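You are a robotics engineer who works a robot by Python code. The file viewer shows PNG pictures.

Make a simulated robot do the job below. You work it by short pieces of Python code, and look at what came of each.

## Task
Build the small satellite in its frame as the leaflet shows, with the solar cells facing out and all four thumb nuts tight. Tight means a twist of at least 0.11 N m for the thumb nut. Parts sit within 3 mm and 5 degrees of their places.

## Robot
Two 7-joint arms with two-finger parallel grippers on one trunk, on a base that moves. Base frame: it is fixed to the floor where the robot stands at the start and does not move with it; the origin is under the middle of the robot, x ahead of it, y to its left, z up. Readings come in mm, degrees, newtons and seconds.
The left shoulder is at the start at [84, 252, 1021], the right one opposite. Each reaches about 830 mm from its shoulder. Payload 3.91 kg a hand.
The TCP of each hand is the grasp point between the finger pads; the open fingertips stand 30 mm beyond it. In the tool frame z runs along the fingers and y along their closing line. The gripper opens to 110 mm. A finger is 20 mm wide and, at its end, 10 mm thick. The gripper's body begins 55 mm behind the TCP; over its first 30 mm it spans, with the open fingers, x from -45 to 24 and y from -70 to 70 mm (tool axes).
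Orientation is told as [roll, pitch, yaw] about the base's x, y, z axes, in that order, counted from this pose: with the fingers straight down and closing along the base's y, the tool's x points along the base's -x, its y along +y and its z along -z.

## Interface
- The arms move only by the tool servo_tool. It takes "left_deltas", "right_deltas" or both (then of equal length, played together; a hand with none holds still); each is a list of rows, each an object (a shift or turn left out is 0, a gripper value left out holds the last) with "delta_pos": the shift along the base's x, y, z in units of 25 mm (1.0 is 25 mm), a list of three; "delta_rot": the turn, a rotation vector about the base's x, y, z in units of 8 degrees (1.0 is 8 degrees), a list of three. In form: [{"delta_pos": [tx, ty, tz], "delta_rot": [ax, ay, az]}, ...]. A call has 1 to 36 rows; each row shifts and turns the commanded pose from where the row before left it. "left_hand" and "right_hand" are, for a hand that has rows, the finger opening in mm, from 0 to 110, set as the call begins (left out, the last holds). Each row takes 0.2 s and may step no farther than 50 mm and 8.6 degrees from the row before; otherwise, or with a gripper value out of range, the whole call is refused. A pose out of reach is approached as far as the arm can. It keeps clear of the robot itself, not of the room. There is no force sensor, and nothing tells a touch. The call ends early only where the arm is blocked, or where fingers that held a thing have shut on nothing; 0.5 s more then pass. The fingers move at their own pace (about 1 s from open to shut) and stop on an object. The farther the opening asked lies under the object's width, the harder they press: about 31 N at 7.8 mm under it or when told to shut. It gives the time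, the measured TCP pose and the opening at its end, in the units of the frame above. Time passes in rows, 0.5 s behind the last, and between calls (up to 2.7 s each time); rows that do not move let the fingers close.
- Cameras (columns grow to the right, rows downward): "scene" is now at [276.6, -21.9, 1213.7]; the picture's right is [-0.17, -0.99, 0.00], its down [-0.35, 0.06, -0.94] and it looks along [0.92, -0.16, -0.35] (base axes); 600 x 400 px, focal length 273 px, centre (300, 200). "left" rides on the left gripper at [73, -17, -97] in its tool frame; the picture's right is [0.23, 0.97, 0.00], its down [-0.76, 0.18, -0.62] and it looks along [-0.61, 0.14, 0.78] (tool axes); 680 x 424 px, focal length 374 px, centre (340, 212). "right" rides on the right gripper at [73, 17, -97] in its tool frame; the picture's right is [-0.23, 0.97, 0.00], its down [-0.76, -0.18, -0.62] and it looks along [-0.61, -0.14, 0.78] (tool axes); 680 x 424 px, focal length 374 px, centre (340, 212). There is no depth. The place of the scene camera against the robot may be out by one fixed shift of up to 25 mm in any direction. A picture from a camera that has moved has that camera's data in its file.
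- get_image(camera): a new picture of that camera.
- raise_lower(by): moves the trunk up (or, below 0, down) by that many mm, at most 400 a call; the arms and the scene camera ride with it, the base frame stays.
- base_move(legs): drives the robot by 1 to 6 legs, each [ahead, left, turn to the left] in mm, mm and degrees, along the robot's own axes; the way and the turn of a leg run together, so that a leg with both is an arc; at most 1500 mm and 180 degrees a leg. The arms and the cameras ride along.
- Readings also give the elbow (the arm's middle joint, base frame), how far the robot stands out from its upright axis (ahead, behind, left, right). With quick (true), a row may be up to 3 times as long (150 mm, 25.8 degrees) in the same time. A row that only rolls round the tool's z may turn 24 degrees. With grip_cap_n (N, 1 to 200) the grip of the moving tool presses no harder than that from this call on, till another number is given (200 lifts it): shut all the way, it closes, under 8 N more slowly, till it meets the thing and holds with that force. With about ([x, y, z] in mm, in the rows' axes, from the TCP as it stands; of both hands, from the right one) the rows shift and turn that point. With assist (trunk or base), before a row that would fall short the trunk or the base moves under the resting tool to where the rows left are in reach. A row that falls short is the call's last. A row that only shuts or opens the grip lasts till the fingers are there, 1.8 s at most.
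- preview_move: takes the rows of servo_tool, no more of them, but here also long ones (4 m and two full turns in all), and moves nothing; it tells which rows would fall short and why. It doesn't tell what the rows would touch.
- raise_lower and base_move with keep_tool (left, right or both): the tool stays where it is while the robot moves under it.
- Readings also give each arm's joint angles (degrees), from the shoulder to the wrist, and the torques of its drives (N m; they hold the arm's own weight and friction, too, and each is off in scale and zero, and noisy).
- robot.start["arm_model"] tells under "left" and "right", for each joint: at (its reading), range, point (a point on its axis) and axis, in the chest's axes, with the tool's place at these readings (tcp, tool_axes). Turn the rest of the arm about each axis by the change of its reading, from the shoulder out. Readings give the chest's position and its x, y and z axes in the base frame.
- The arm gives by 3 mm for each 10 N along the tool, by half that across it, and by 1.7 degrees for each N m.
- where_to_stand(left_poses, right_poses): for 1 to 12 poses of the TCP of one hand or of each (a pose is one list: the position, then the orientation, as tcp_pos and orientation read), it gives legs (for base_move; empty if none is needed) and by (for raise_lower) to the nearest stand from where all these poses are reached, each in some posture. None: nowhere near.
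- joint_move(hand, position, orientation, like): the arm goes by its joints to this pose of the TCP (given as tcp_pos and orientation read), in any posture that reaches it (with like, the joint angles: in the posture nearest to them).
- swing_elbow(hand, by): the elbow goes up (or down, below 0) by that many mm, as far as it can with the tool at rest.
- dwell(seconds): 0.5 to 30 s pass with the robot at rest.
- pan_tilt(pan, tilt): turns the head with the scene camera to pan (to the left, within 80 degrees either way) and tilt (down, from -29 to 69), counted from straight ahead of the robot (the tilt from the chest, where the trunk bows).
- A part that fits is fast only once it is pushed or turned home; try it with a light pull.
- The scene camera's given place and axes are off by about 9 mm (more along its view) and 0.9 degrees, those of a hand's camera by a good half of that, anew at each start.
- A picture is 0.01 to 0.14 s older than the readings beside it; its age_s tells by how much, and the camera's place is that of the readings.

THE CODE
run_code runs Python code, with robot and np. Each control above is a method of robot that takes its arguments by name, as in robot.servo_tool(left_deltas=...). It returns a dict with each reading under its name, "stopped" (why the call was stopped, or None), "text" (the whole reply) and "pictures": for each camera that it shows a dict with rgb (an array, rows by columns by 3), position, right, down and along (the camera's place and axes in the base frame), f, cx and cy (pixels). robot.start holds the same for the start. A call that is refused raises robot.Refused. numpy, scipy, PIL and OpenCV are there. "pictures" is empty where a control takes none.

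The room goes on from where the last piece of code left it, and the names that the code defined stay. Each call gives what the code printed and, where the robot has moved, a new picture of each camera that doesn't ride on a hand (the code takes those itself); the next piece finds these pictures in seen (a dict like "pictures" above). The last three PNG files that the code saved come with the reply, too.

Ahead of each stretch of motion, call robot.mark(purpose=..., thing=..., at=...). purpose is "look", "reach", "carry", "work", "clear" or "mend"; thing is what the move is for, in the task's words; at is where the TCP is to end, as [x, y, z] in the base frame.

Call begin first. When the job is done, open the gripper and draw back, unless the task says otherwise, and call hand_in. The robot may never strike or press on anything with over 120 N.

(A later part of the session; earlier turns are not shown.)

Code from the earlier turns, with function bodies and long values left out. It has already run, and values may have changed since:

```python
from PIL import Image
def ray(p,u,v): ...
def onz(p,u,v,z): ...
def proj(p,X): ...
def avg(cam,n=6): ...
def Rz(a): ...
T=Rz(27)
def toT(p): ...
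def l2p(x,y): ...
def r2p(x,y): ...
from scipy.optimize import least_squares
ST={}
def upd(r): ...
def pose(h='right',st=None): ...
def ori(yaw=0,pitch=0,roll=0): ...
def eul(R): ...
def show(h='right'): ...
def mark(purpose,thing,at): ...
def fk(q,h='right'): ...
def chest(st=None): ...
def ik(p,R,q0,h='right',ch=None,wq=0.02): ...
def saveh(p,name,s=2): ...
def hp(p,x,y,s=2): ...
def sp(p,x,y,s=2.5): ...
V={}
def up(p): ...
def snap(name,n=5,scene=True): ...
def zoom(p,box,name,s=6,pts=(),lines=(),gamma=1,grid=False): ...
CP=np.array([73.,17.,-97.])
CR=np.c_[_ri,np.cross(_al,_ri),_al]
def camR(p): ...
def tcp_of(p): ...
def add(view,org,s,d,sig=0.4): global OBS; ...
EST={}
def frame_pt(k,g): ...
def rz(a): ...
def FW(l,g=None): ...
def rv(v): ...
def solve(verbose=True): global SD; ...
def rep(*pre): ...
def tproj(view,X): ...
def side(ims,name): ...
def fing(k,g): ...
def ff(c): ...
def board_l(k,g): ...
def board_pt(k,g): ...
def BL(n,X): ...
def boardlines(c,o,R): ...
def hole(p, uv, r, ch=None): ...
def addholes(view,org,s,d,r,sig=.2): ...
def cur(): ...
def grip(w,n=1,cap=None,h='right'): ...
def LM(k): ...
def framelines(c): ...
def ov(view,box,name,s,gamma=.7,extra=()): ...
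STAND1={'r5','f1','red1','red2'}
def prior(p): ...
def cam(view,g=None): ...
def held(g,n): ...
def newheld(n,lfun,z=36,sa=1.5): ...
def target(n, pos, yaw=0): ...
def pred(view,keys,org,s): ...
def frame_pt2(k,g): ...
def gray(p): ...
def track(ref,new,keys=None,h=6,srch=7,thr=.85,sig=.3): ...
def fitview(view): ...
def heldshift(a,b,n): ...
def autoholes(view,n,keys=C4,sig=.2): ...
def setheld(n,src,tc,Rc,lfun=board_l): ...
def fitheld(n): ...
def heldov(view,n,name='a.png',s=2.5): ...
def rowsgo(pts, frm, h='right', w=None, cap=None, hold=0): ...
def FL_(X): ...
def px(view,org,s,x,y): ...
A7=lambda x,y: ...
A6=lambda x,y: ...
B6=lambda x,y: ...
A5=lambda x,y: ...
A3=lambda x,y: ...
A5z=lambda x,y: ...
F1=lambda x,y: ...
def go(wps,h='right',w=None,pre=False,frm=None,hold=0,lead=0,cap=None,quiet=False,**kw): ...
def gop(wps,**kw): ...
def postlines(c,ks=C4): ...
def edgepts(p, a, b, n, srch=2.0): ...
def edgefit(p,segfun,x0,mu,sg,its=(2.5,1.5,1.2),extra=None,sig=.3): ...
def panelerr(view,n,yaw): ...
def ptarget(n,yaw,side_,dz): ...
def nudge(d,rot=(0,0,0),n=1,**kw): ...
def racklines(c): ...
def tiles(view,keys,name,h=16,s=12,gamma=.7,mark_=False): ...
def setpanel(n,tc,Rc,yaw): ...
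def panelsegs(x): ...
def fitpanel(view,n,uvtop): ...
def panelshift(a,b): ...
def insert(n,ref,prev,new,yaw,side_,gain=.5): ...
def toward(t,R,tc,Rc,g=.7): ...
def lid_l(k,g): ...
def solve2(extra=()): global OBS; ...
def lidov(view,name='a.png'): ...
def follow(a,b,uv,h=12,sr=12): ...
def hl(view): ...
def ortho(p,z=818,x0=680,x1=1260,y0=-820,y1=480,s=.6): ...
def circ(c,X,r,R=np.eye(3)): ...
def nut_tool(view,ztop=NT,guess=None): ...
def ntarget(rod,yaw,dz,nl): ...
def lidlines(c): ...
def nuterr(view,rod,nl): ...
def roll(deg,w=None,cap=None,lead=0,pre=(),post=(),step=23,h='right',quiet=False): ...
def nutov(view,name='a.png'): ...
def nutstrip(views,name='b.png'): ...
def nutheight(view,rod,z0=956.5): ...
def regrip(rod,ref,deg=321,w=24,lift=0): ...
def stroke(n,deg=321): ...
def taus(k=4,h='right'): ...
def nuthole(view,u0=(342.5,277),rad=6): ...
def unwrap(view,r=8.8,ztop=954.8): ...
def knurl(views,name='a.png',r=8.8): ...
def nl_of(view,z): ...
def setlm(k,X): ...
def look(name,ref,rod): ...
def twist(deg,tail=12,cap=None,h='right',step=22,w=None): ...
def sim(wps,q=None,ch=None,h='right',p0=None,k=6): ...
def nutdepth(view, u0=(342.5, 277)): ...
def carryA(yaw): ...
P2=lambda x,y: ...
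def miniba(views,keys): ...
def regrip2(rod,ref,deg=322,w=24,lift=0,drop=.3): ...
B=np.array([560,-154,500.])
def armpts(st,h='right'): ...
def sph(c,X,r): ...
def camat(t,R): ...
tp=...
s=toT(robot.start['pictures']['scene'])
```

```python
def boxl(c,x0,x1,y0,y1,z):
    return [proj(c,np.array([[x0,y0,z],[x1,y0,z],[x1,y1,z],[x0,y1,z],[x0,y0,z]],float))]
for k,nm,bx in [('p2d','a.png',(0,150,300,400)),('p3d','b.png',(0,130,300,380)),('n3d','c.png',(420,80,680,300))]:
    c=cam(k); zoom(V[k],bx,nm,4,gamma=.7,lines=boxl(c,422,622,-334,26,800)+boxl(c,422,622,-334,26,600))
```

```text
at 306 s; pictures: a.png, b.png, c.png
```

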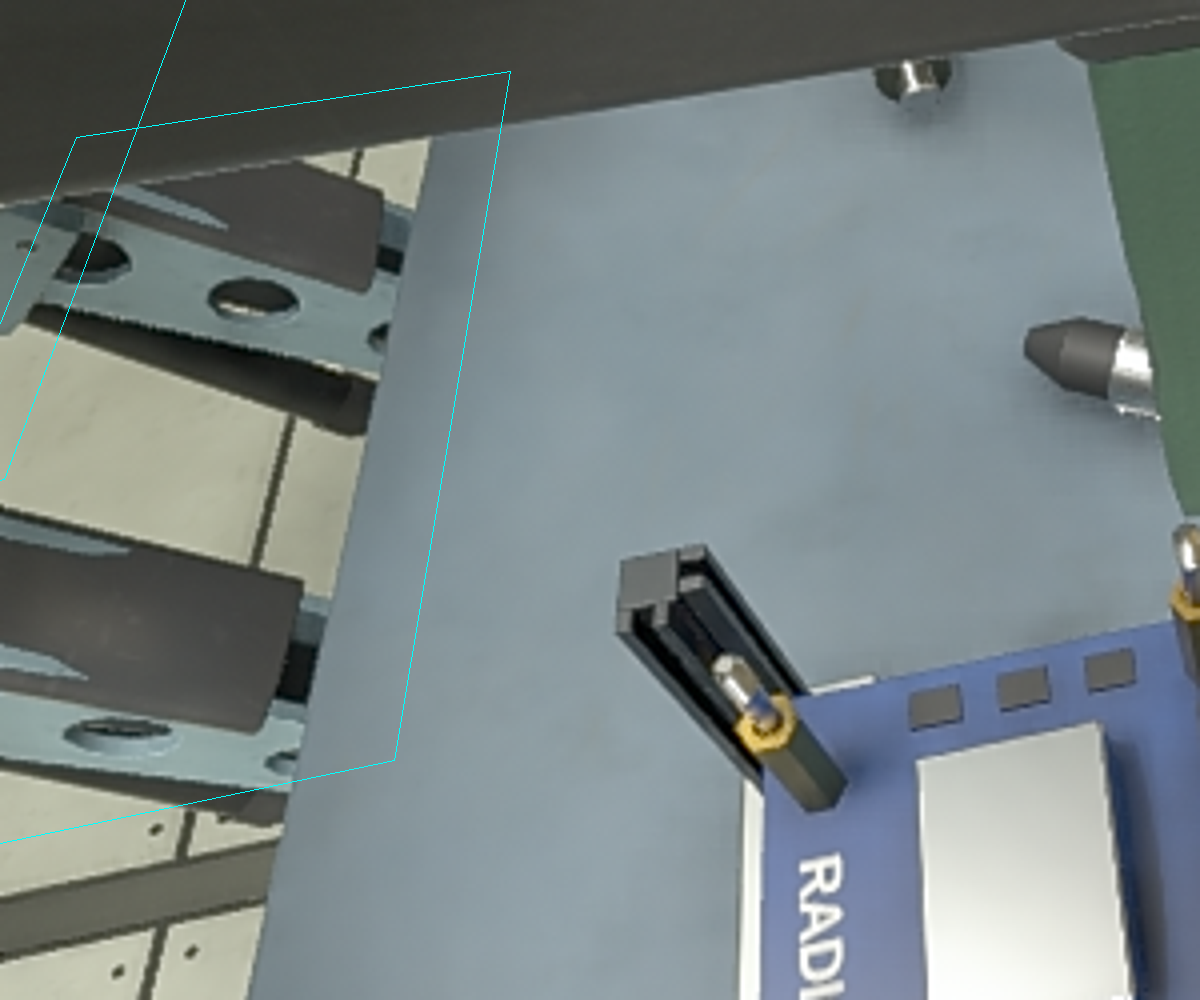

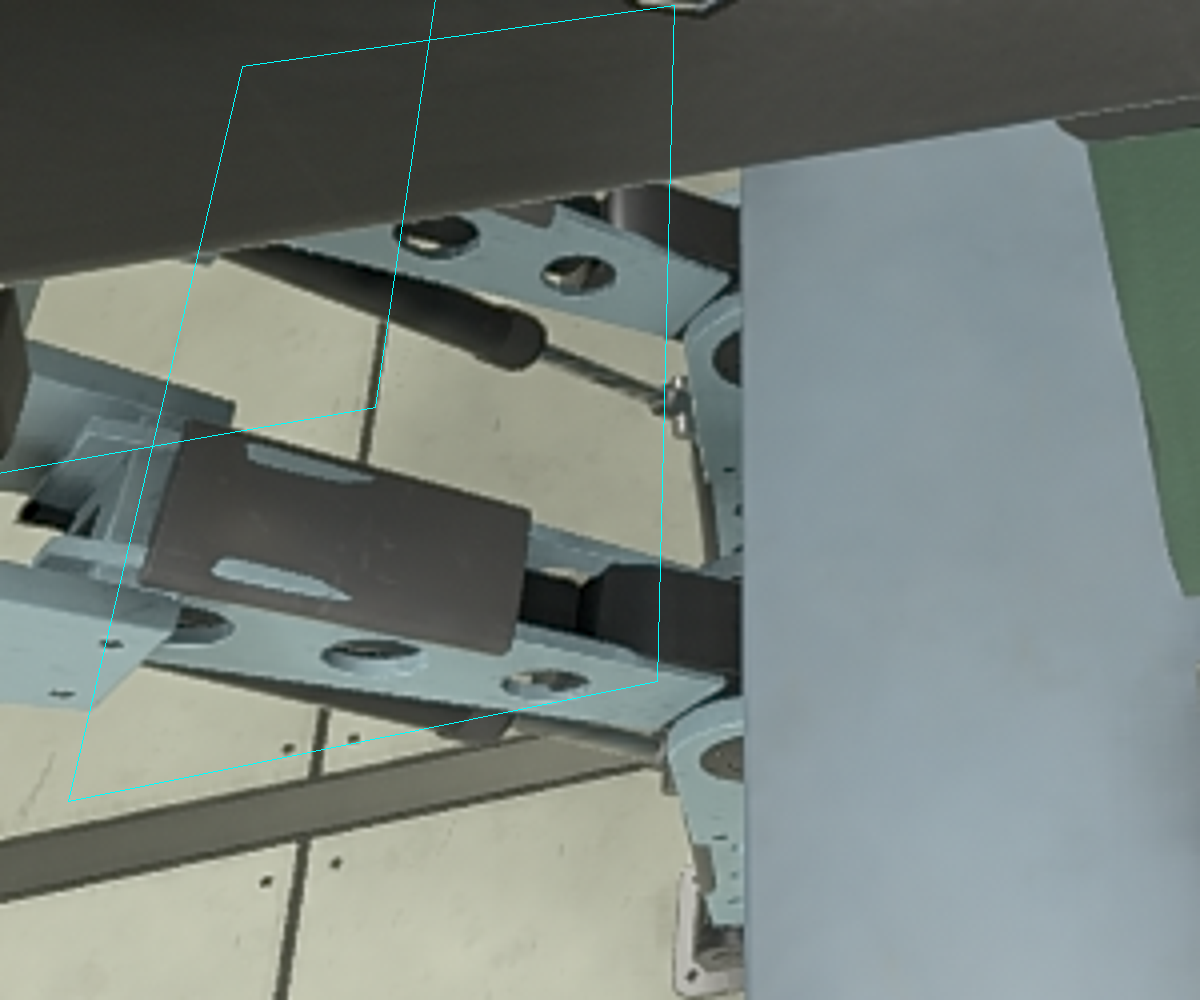

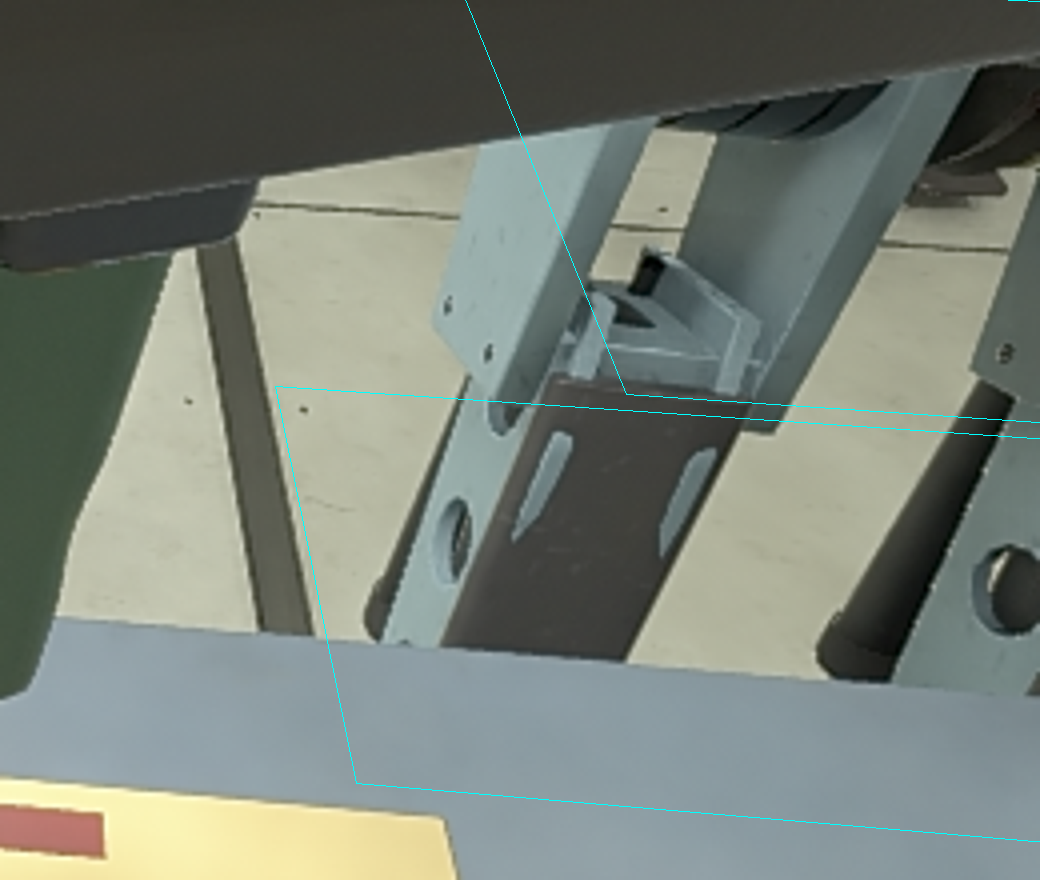

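```python
def tr2(obs):
    A=np.zeros((3,3));b=np.zeros(3);L_=[]
    for c,(u,v_) in obs:
        d=c['along']+(u-c['cx'])/c['f']*c['right']+(v_-c['cy'])/c['f']*c['down'];d=d/np.linalg.norm(d);M=np.eye(3)-np.outer(d,d);A+=M;b+=M@c['position'];L_.append((M,c['position']))
    X=np.linalg.solve(A,b); return X,np.array([np.linalg.norm(M@(X-p_)) for M,p_ in L_])
def onax(c,uv,ax,val):
    d=c['along']+(uv[0]-c['cx'])/c['f']*c['right']+(uv[1]-c['cy'])/c['f']*c['down']; return c['position']+d*(val-c['position'][ax])/d[ax]
c2,c3=cam('p2d'),cam('p3d')
print(tr2([(c2,(262/4,150+733/4)),(c3,(510/4,130+655/4))]),tr2([(c2,(303/4,150+580/4)),(c3,(530/4,130+512/4))]),tr2([(c2,(368/4,150+293/4)),(c3,(548/4,130+228/4))]))
X,e=tr2([(c3,(110/4,130+643/4)),(cam('n1e'),(400+632/5,90+357/5))]); print('plate screw',X,e)
c=cam('n3d')
for x_,y_ in [(488,352),(505,400),(608,125),(482,145)]: print(onax(c,(420+x_/4,80+y_/4),1,X[1]))
```

```text
(array([ 553.36, -295.2 ,  568.  ]), array([0.02, 0.02])) (array([ 559.06, -233.81,  573.05]), array([0.59, 0.59])) (array([551.72, -71.46, 561.15]), array([0.01, 0.01]))
plate screw [ 463.41 -305.57  654.3 ] [0.46 0.46]
[ 508.63 -305.57  707.78]
[ 532.39 -305.57  708.24]
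[ 503.6  -305.57  798.83]
[ 437.79 -305.57  742.73]
at 306 s; pictures: none, as the robot has not moved
```

```python
s=V['s_n1a']; Z=lambda x,y:(240+x/4,y/4)
pts=[(LM('F.rtBL'),Z(511,504)),(LM('F.rtBR'),Z(619,445)),(LM('F.rtFL'),Z(636,594)),(LM('F.rtFR'),Z(727,541)),(LM('F.scBL'),Z(363,719)),(LM('F.scFL'),Z(500,866)),(LM('lcFL'),Z(621,673)),(LM('lcBL2'),Z(436,511)),(LM('lcBR2'),Z(616,419))]
tc,Rc=cam('n1a')['tcp']; pts+=[(tc+Rc@[0,37,30],Z(273,535)),(tc+Rc@[0,-37,30],Z(167,437))]
print(tc+Rc@[0,37,30])
def scal(s,x):
    M=np.c_[s['right'],s['down'],s['along']]; M2=M@rv(x[3:]); return dict(s,position=s['position']+M@x[:3],right=M2[:,0],down=M2[:,1],along=M2[:,2])
f=lambda x:np.r_[np.concatenate([proj(scal(s,x),X)-u for X,u in pts]),x[:3]/12,x[3:]/1]
r_=least_squares(f,np.zeros(6),loss='soft_l1'); SC=r_.x; print(SC,r_.fun.round(1))
def boxp(c0,c1,R=np.eye(3),o=np.zeros(3)):
    return np.array([[x,y,z] for x in (c0[0],c1[0]) for y in (c0[1],c1[1]) for z in (c0[2],c1[2])],float)@R.T+o
EDG=[(0,1),(0,2),(0,4),(1,3),(1,5),(2,3),(2,6),(3,7),(4,5),(4,6),(5,7),(6,7)]
def handboxes(w=30):
    Rc_=rv([EST['c3'],EST['c4'],EST['c5']])@CR; cp=CP+[EST['c0'],EST['c1'],EST['c2']]
    return {'body':boxp((-24,-55,-107),(24,55,-55)),'bb':boxp((-45,-18,-108),(-24,18,-70)),'f1':boxp((-10,w/2,-55),(10,w/2+15,30)),'f2':boxp((-10,-w/2-15,-55),(10,-w/2,30)),'cam':boxp((-21,-21,-24),(21,21,0),Rc_,cp)}
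def cylp(a,b,r,n=24):
    d=(b-a)/np.linalg.norm(b-a);u=np.cross(d,[.3,.5,.8]);u/=np.linalg.norm(u);v_=np.cross(d,u);th=np.linspace(0,2*np.pi,n+1); ring=r*(np.outer(np.cos(th),u)+np.outer(np.sin(th),v_)); return a+ring,b+ring
def armcyl(t,R,el):
    W=t-190*R[:,2]; fa=(el-W)/np.linalg.norm(el-W); ax=np.cross(fa,R[:,2]); ax/=np.linalg.norm(ax)
    return {'flange':(t-107*R[:,2],t-150*R[:,2],36),'j6':(W-42*ax,W+42*ax,32),'brk':(W+25*fa,W+75*fa,38),'fore':(W+72*fa,W+215*fa,54)}
def overlay(k,name,box,s_=4):
    c=scal(V['s_'+k],SC); t,R=cam(k)['tcp']; P_,a,_=armpts(V[k]['st']); ls=[]
    for b in handboxes(V[k]['st']['right_width']).values():
        u=proj(c,t+b@R.T); ls+=[u[list(e)] for e in EDG]
    for a_,b_,r in armcyl(t,R,P_[4]).values(): ls+=[proj(c,x) for x in cylp(a_,b_,r)]
    zoom(c,box,name,s_,gamma=.6,lines=ls)
overlay('n1a','a.png',(260,0,600,170)); overlay('n3y','b.png',(320,0,600,170),5); overlay('n2d','c.png',(340,0,540,140),7)
```

```text
[ 970.99 -425.01  930.89]
[18.86 -5.63 -6.56  0.55  0.46  0.23] [ 0.2  0.1  0.2  0.3  0.7 -0.  -0.  -0.1 -0.4 -0.2  0.6  0.1 -0.7  0.2
  0.   0.3 -0.5 -0.2 -0.1 -0.7  0.1  0.   1.6 -0.5 -0.5  0.6  0.5  0.2]
at 306 s; pictures: a.png, b.png, c.png
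```

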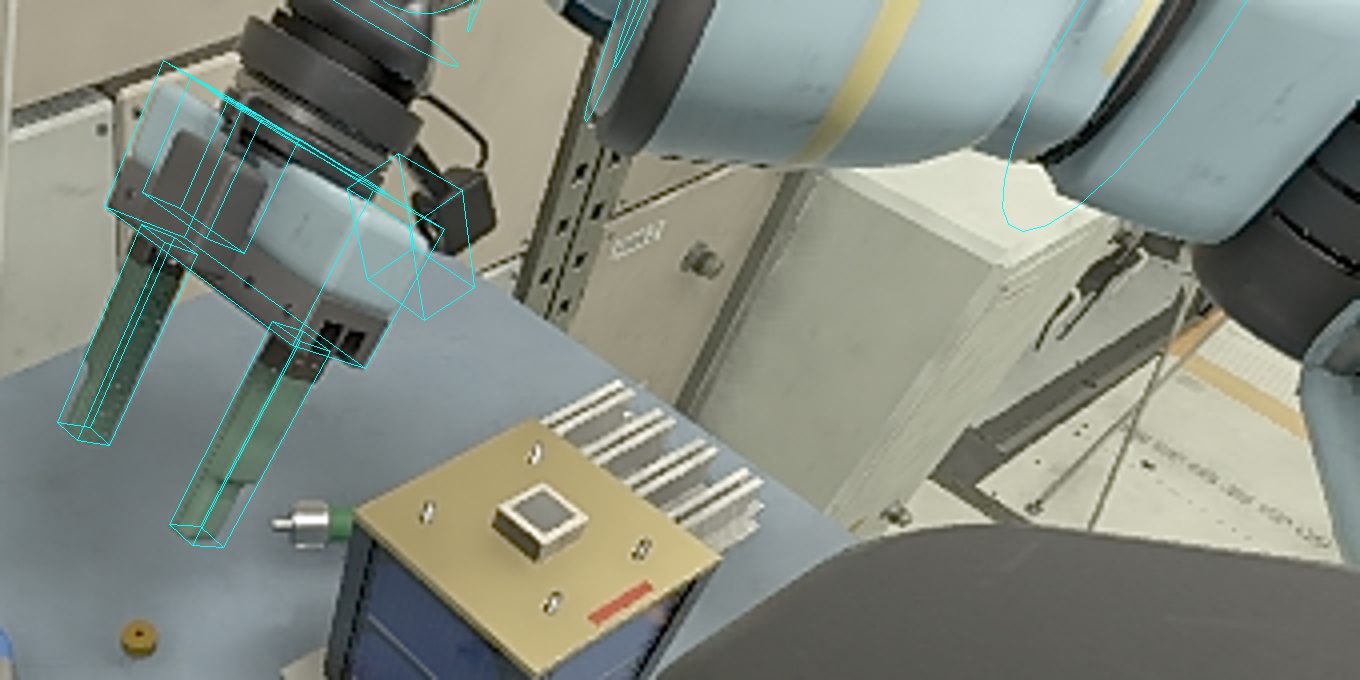

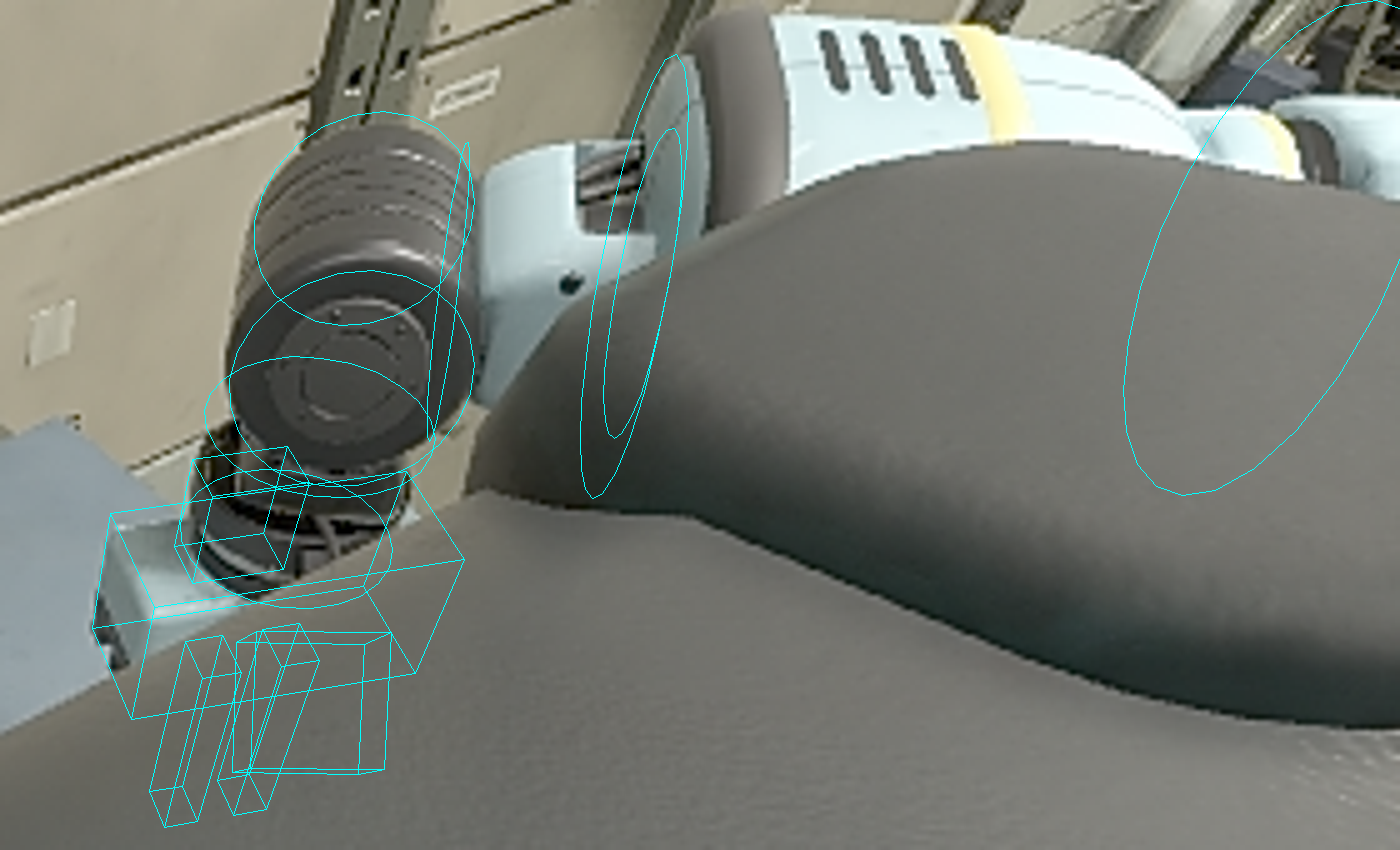

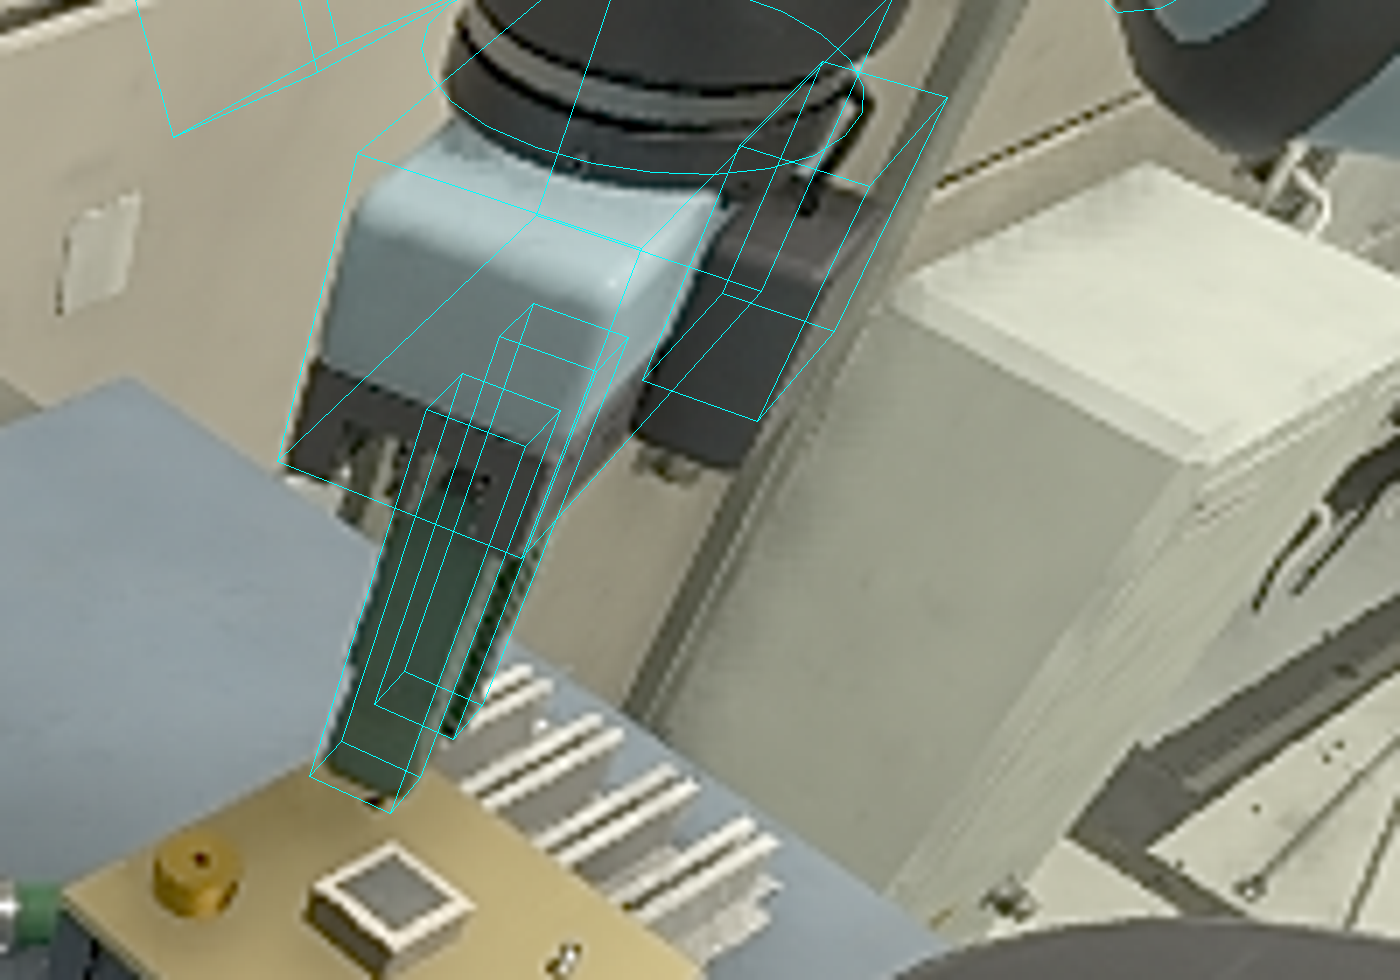

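```python
print(CP,[EST['c%d'%i] for i in range(6)],EST['f'])
CAMB=[(-21,-21,-42),(21,21,-16)]
def handboxes(w=30):
    Rc_=rv([EST['c3'],EST['c4'],EST['c5']])@CR; cp=CP+[EST['c0'],EST['c1'],EST['c2']]
    return {'body':boxp((-24,-55,-104),(24,55,-55)),'bb':boxp((-45,-19,-99),(-24,19,-61)),'f1':boxp((-10,w/2,-55),(10,w/2+15,30)),'f2':boxp((-10,-w/2-15,-55),(10,-w/2,30)),'cam':boxp(CAMB[0],CAMB[1],Rc_,cp)}
def ovc(k,h=55,s_=4.5):
    c=scal(V['s_'+k],SC); t,R=cam(k)['tcp']; b=handboxes()['cam']; u=proj(c,t+b@R.T); m=u.mean(0).astype(int)
    return zoom(c,(m[0]-h,m[1]-h,m[0]+h,m[1]+h),'a.png',s_,gamma=.55,lines=[u[list(e)] for e in EDG])
ks=[]
for k in V:
    if k.startswith('s_') and k[2:] in V and k[2:] not in STAND1:
        c=scal(V[k],SC); t,R=cam(k[2:])['tcp']; u=proj(c,t+handboxes()['cam']@R.T).mean(0)
        if 20<u[1]<300 and 0<u[0]<560: ks.append(k[2:]); print(k,u.round(0),eul(R).round(0),end=' | ')
ims=[ovc(k) for k in ks[:9]]
W_=ims[0].width; im=Image.new('RGB',(3*W_,W_*((len(ims)+2)//3)))
for i,t_ in enumerate(ims): im.paste(t_,((i%3)*W_,(i//3)*W_))
im.save('a.png'); print(handboxes()['cam'].round(0))
```

```text
[ 73.  17. -97.] [np.float64(-12.448978345473792), np.float64(-2.7669943735862335), np.float64(9.067865904994994), np.float64(-0.1374200249826926), np.float64(-0.21327805105994696), np.float64(-0.08771745748607716)] 0.0008172128876933286
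s_red3 [196.  68.] [ 0. -0. -6.] | s_red4 [195.  87.] [-0.  0. -7.] | s_red6 [546.  95.] [ 0. -0. -0.] | s_red10 [523. 153.] [-0.  0. -0.] | s_g1 [273. 129.] [ 0.  0. -0.] | s_b1 [350.  27.] [ 0.  0. -1.] | s_p4h [548. 135.] [ 0. -0. -0.] | s_n1a [372.  53.] [  0. -33.  92.] | s_n3y [385. 140.] [ -0.  -0. -23.] | [[  65.   37. -134.]
 [  50.   33. -114.]
 [  97.   44. -108.]
 [  82.   41.  -87.]
 [  75.   -4. -134.]
 [  59.   -8. -113.]
 [ 107.    3. -107.]
 [  91.   -0.  -87.]]
at 306 s; pictures: a.png
```

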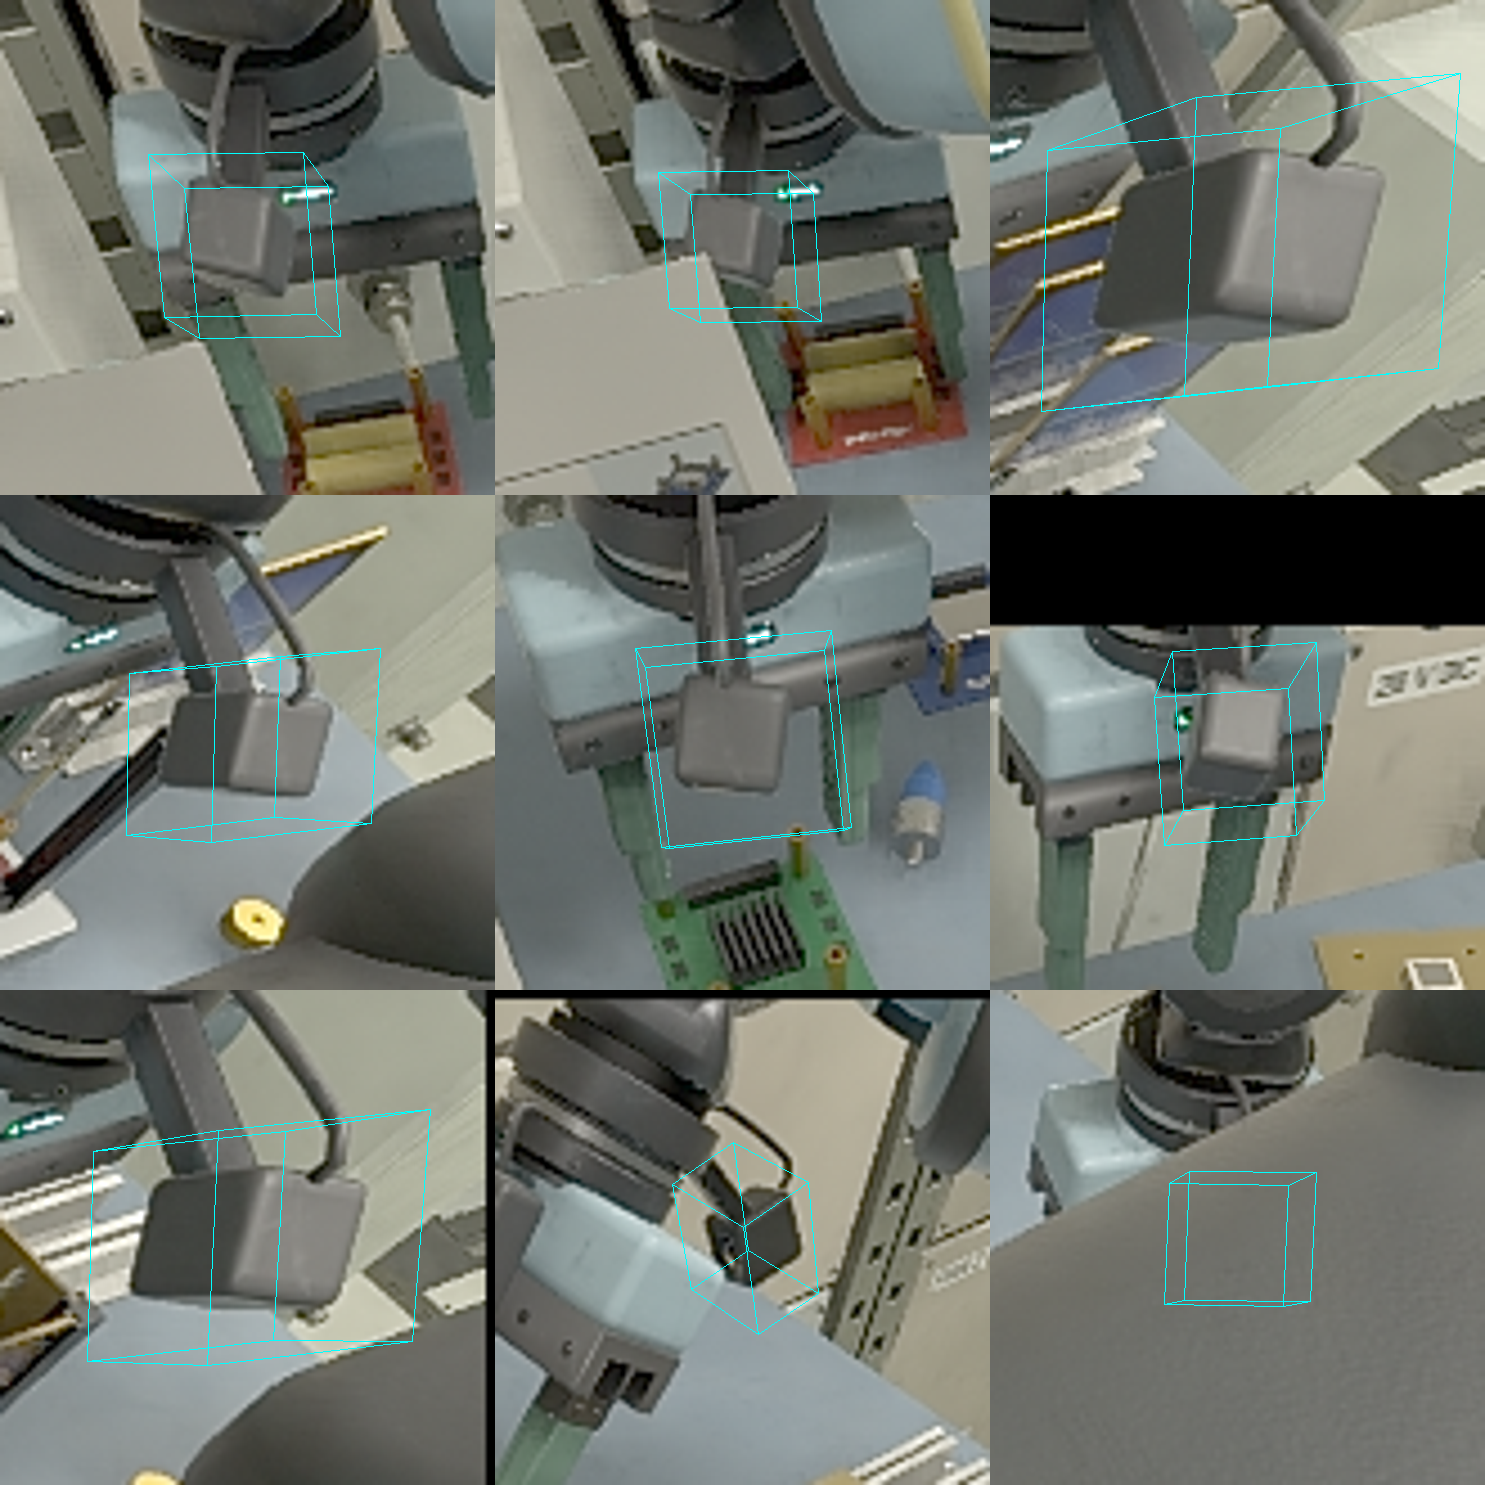

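```python
CAMB=[(-14,-16,-42),(14,13,-14)]
side([zoom(V[k],(520,70,680,190),'a.png',4.8,gamma=.55) for k in ['n1e','n2d']],'a.png')
zoom(V['n1a'],(0,150,200,330),'b.png',4,gamma=.6)
c=cam('n1e')
for y_ in (-320,-290,-260,-230): print(onax(c,(588,117),1,y_))
# chest silhouettes seen by the scene camera, in chest axes
for k,uv in [('s_n2a',(240,320)),('s_n2a',(415,198)),('s_n3y',(240,192))]:
    c=scal(V[k],SC); cp,cR=chest(V[k[2:]]['st']); o,d=ray(c,*uv); print(k,cR.T@(o-cp),cR.T@d)
```

```text
[ 604.94 -320.    841.2 ]
[ 536.   -290.    797.15]
[ 467.06 -260.    753.09]
[ 398.12 -230.    709.03]
s_n2a [ 59.05 -66.99 174.22] [ 0.67  0.07 -0.74]
s_n2a [ 59.05 -66.99 174.22] [ 0.53 -0.61 -0.59]
s_n3y [ 69.52 -66.93 155.79] [ 0.71 -0.15 -0.69]
at 306 s; pictures: a.png, b.png
```

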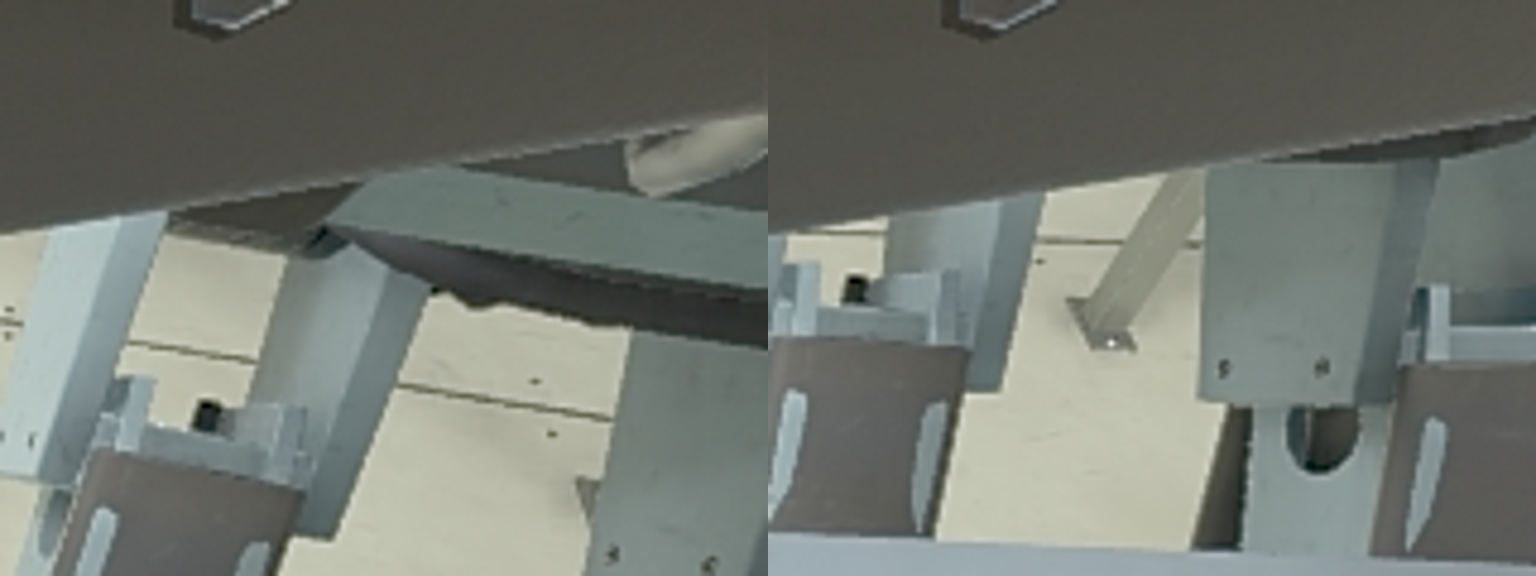

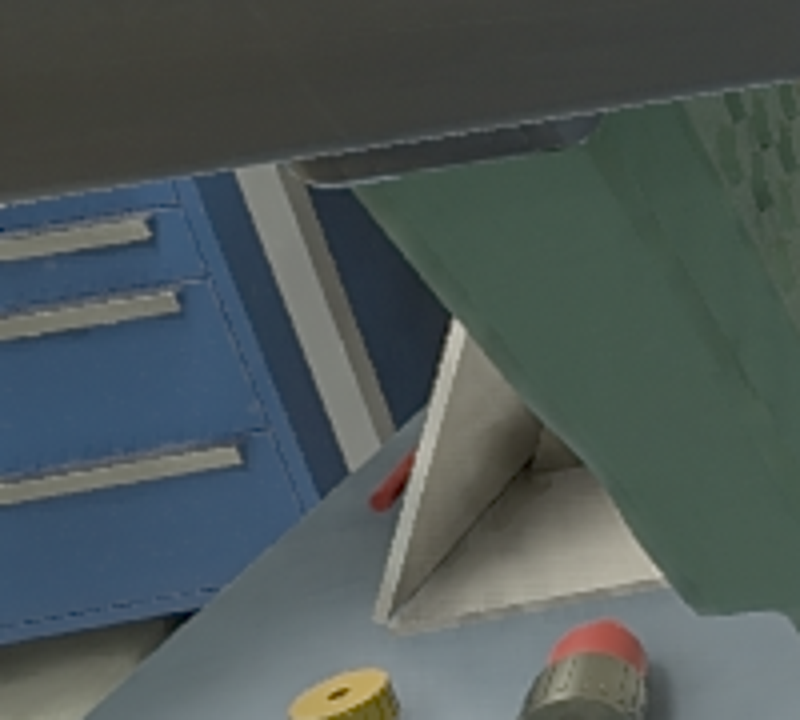

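```python
print(onz(cam('n1a'),10,309,0))
pp,Rp=pose()
mark('clear','thumb nut',pp+[0,0,60])
go([(pp+[0,0,60],None)],frm=(pp,Rp),w=22,lead=2,step=20)
snap('n3z',scene=False)
mark('reach','thumb nut',pp+[115,200,60])
r=upd(robot.base_move(legs=[[115,200,0]])); show(); print(r['stopped'],r['robot x, y, heading'],T.T@np.r_[r['robot x, y, heading'][:2],0])
snap('n4_0')
zoom(V['n3z'],(0,0,680,424),'a.png',1.5,gamma=.8)
zoom(V['n4_0'],(0,0,680,424),'b.png',1.5,gamma=.8)
Lv3=up(toT(avg('left')));zoom(Lv3,(0,0,680,424),'c.png',2,gamma=.8);
```

```text
[-789.22 1678.52    0.  ]
t 308.1 right [ 851.12 -552.75 1041.1 ] [  0.   -0.2 -22.8] w 21.7 stopped None
   q [84.1, 84.0, -76.1, 125.7, 87.1, -88.9, 64.3] tau [9.38, 2.98, 7.37, 0.44, 0.14, -0.09, 0.01] elbow [ 599. -732. 1238.] chest [ 518. -154. 1252.]
t 310.9 right [ 966.4 -349.2 1041.4] [  0.   -0.2 -22.7] w 21.7 stopped None
   q [84.1, 84.0, -76.1, 125.7, 87.1, -88.9, 64.3] tau [9.07, 3.47, 7.27, 0.51, 0.01, -0.03, 0.03] elbow [ 716. -532. 1238.] chest [ 633.   49. 1252.]
None [543.9, 332.1, 27.4] [635.39  48.98   0.  ]
at 311 s; pictures: scene, a.png, b.png, c.png
```

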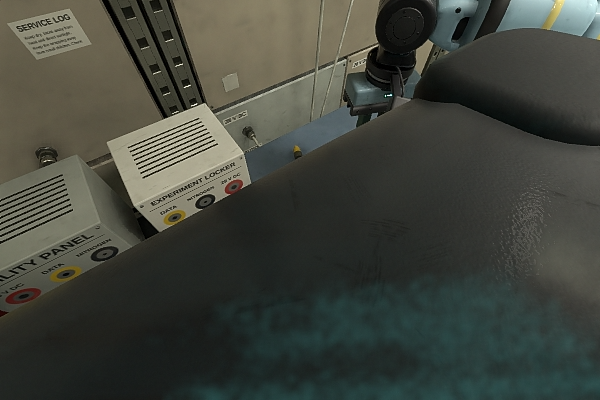

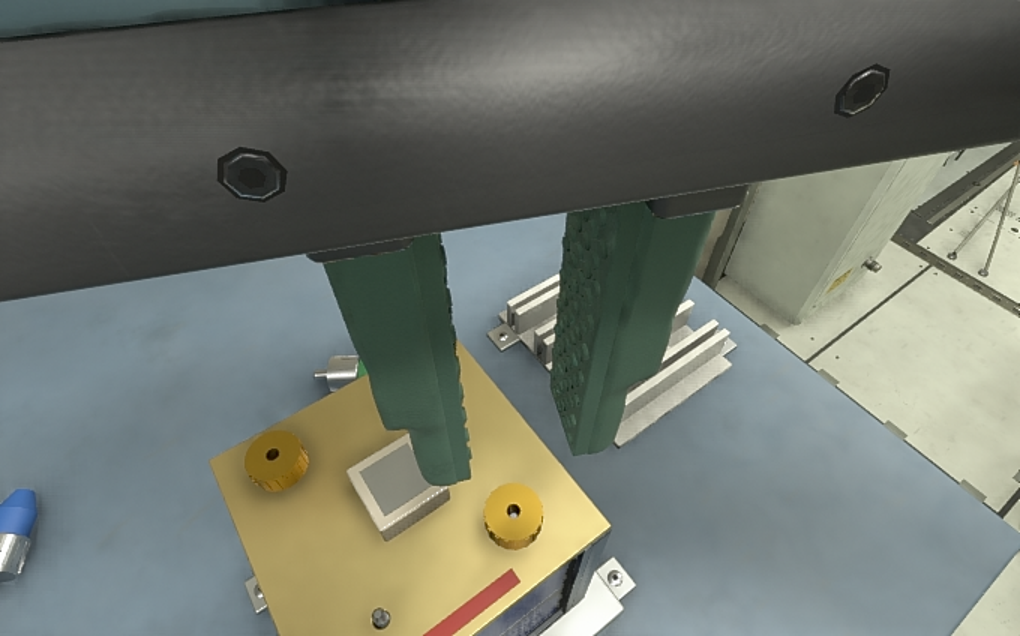

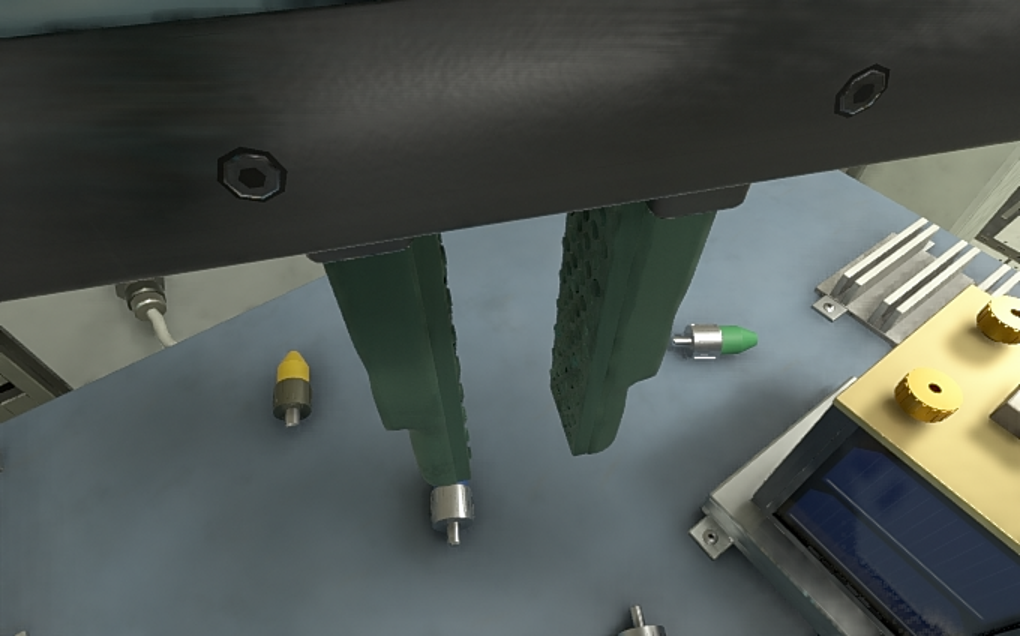

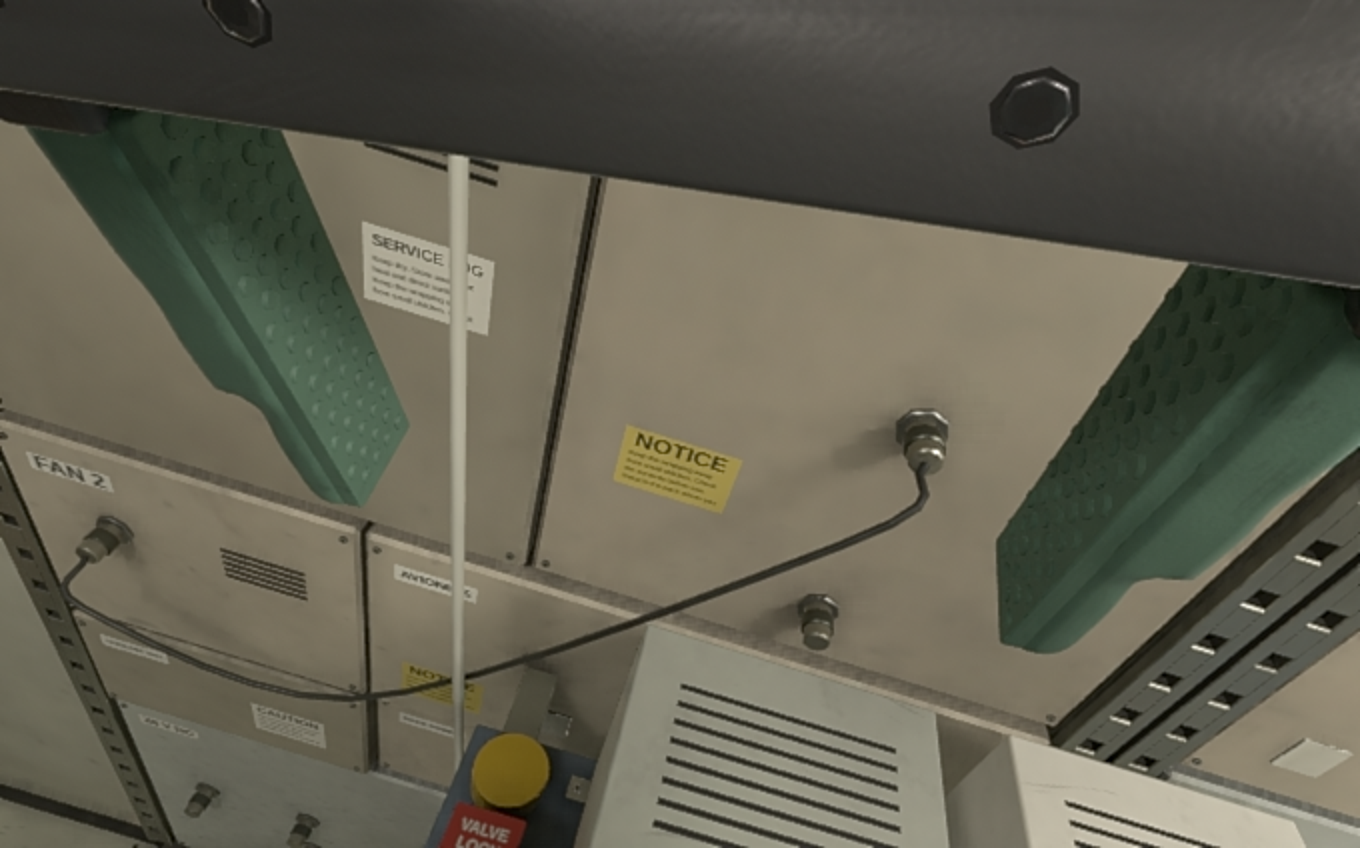

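```python
pp,Rp=pose(); t1=np.array([1003,-150,1125.])
wps=[(np.array([990,-280,1110.]),ori(35)),(t1,ori(90))]
sim(wps)
mark('reach','thumb nut',t1)
gop(wps,w=60)
snap('n4a')
zoom(V['n4a'],(0,0,680,424),'a.png',2.3,gamma=.8,pts=proj(cam('n4a'),np.array([[1029,70,831],[940,-183,1085],[940,-100,1085],[1065,-134,1020],[1065,60,1020],[1065,120,1020]],float)))
ks=['F.scBL','ntBL','rk2b','lcBL2','ntBR','F.eoBL','F.eiBL','lcBR2']; cv=tiles('n4_0',ks,'b.png',mark_=True)
```

```text
[  93.   71.  -71.  125.   95. -101.   19.] 0.0 [ 790. -507. 1239.]
[  96.   48.  -72.  123.   95. -104.  -15.] 0.0 [ 898. -430. 1237.]
16 every row is in reach
t 315.1 right [1003.51 -149.48 1123.2 ] [-0.1  0.1 89.7] w 59.7 stopped None
   q [98.6, 48.3, -75.4, 122.7, 95.9, -101.8, -14.8] tau [14.9, 0.29, 7.19, -0.26, -0.06, 0.05, 0.01] elbow [ 899. -434. 1251.] chest [ 633.   49. 1252.]
at 315 s; pictures: scene, a.png, b.png
```

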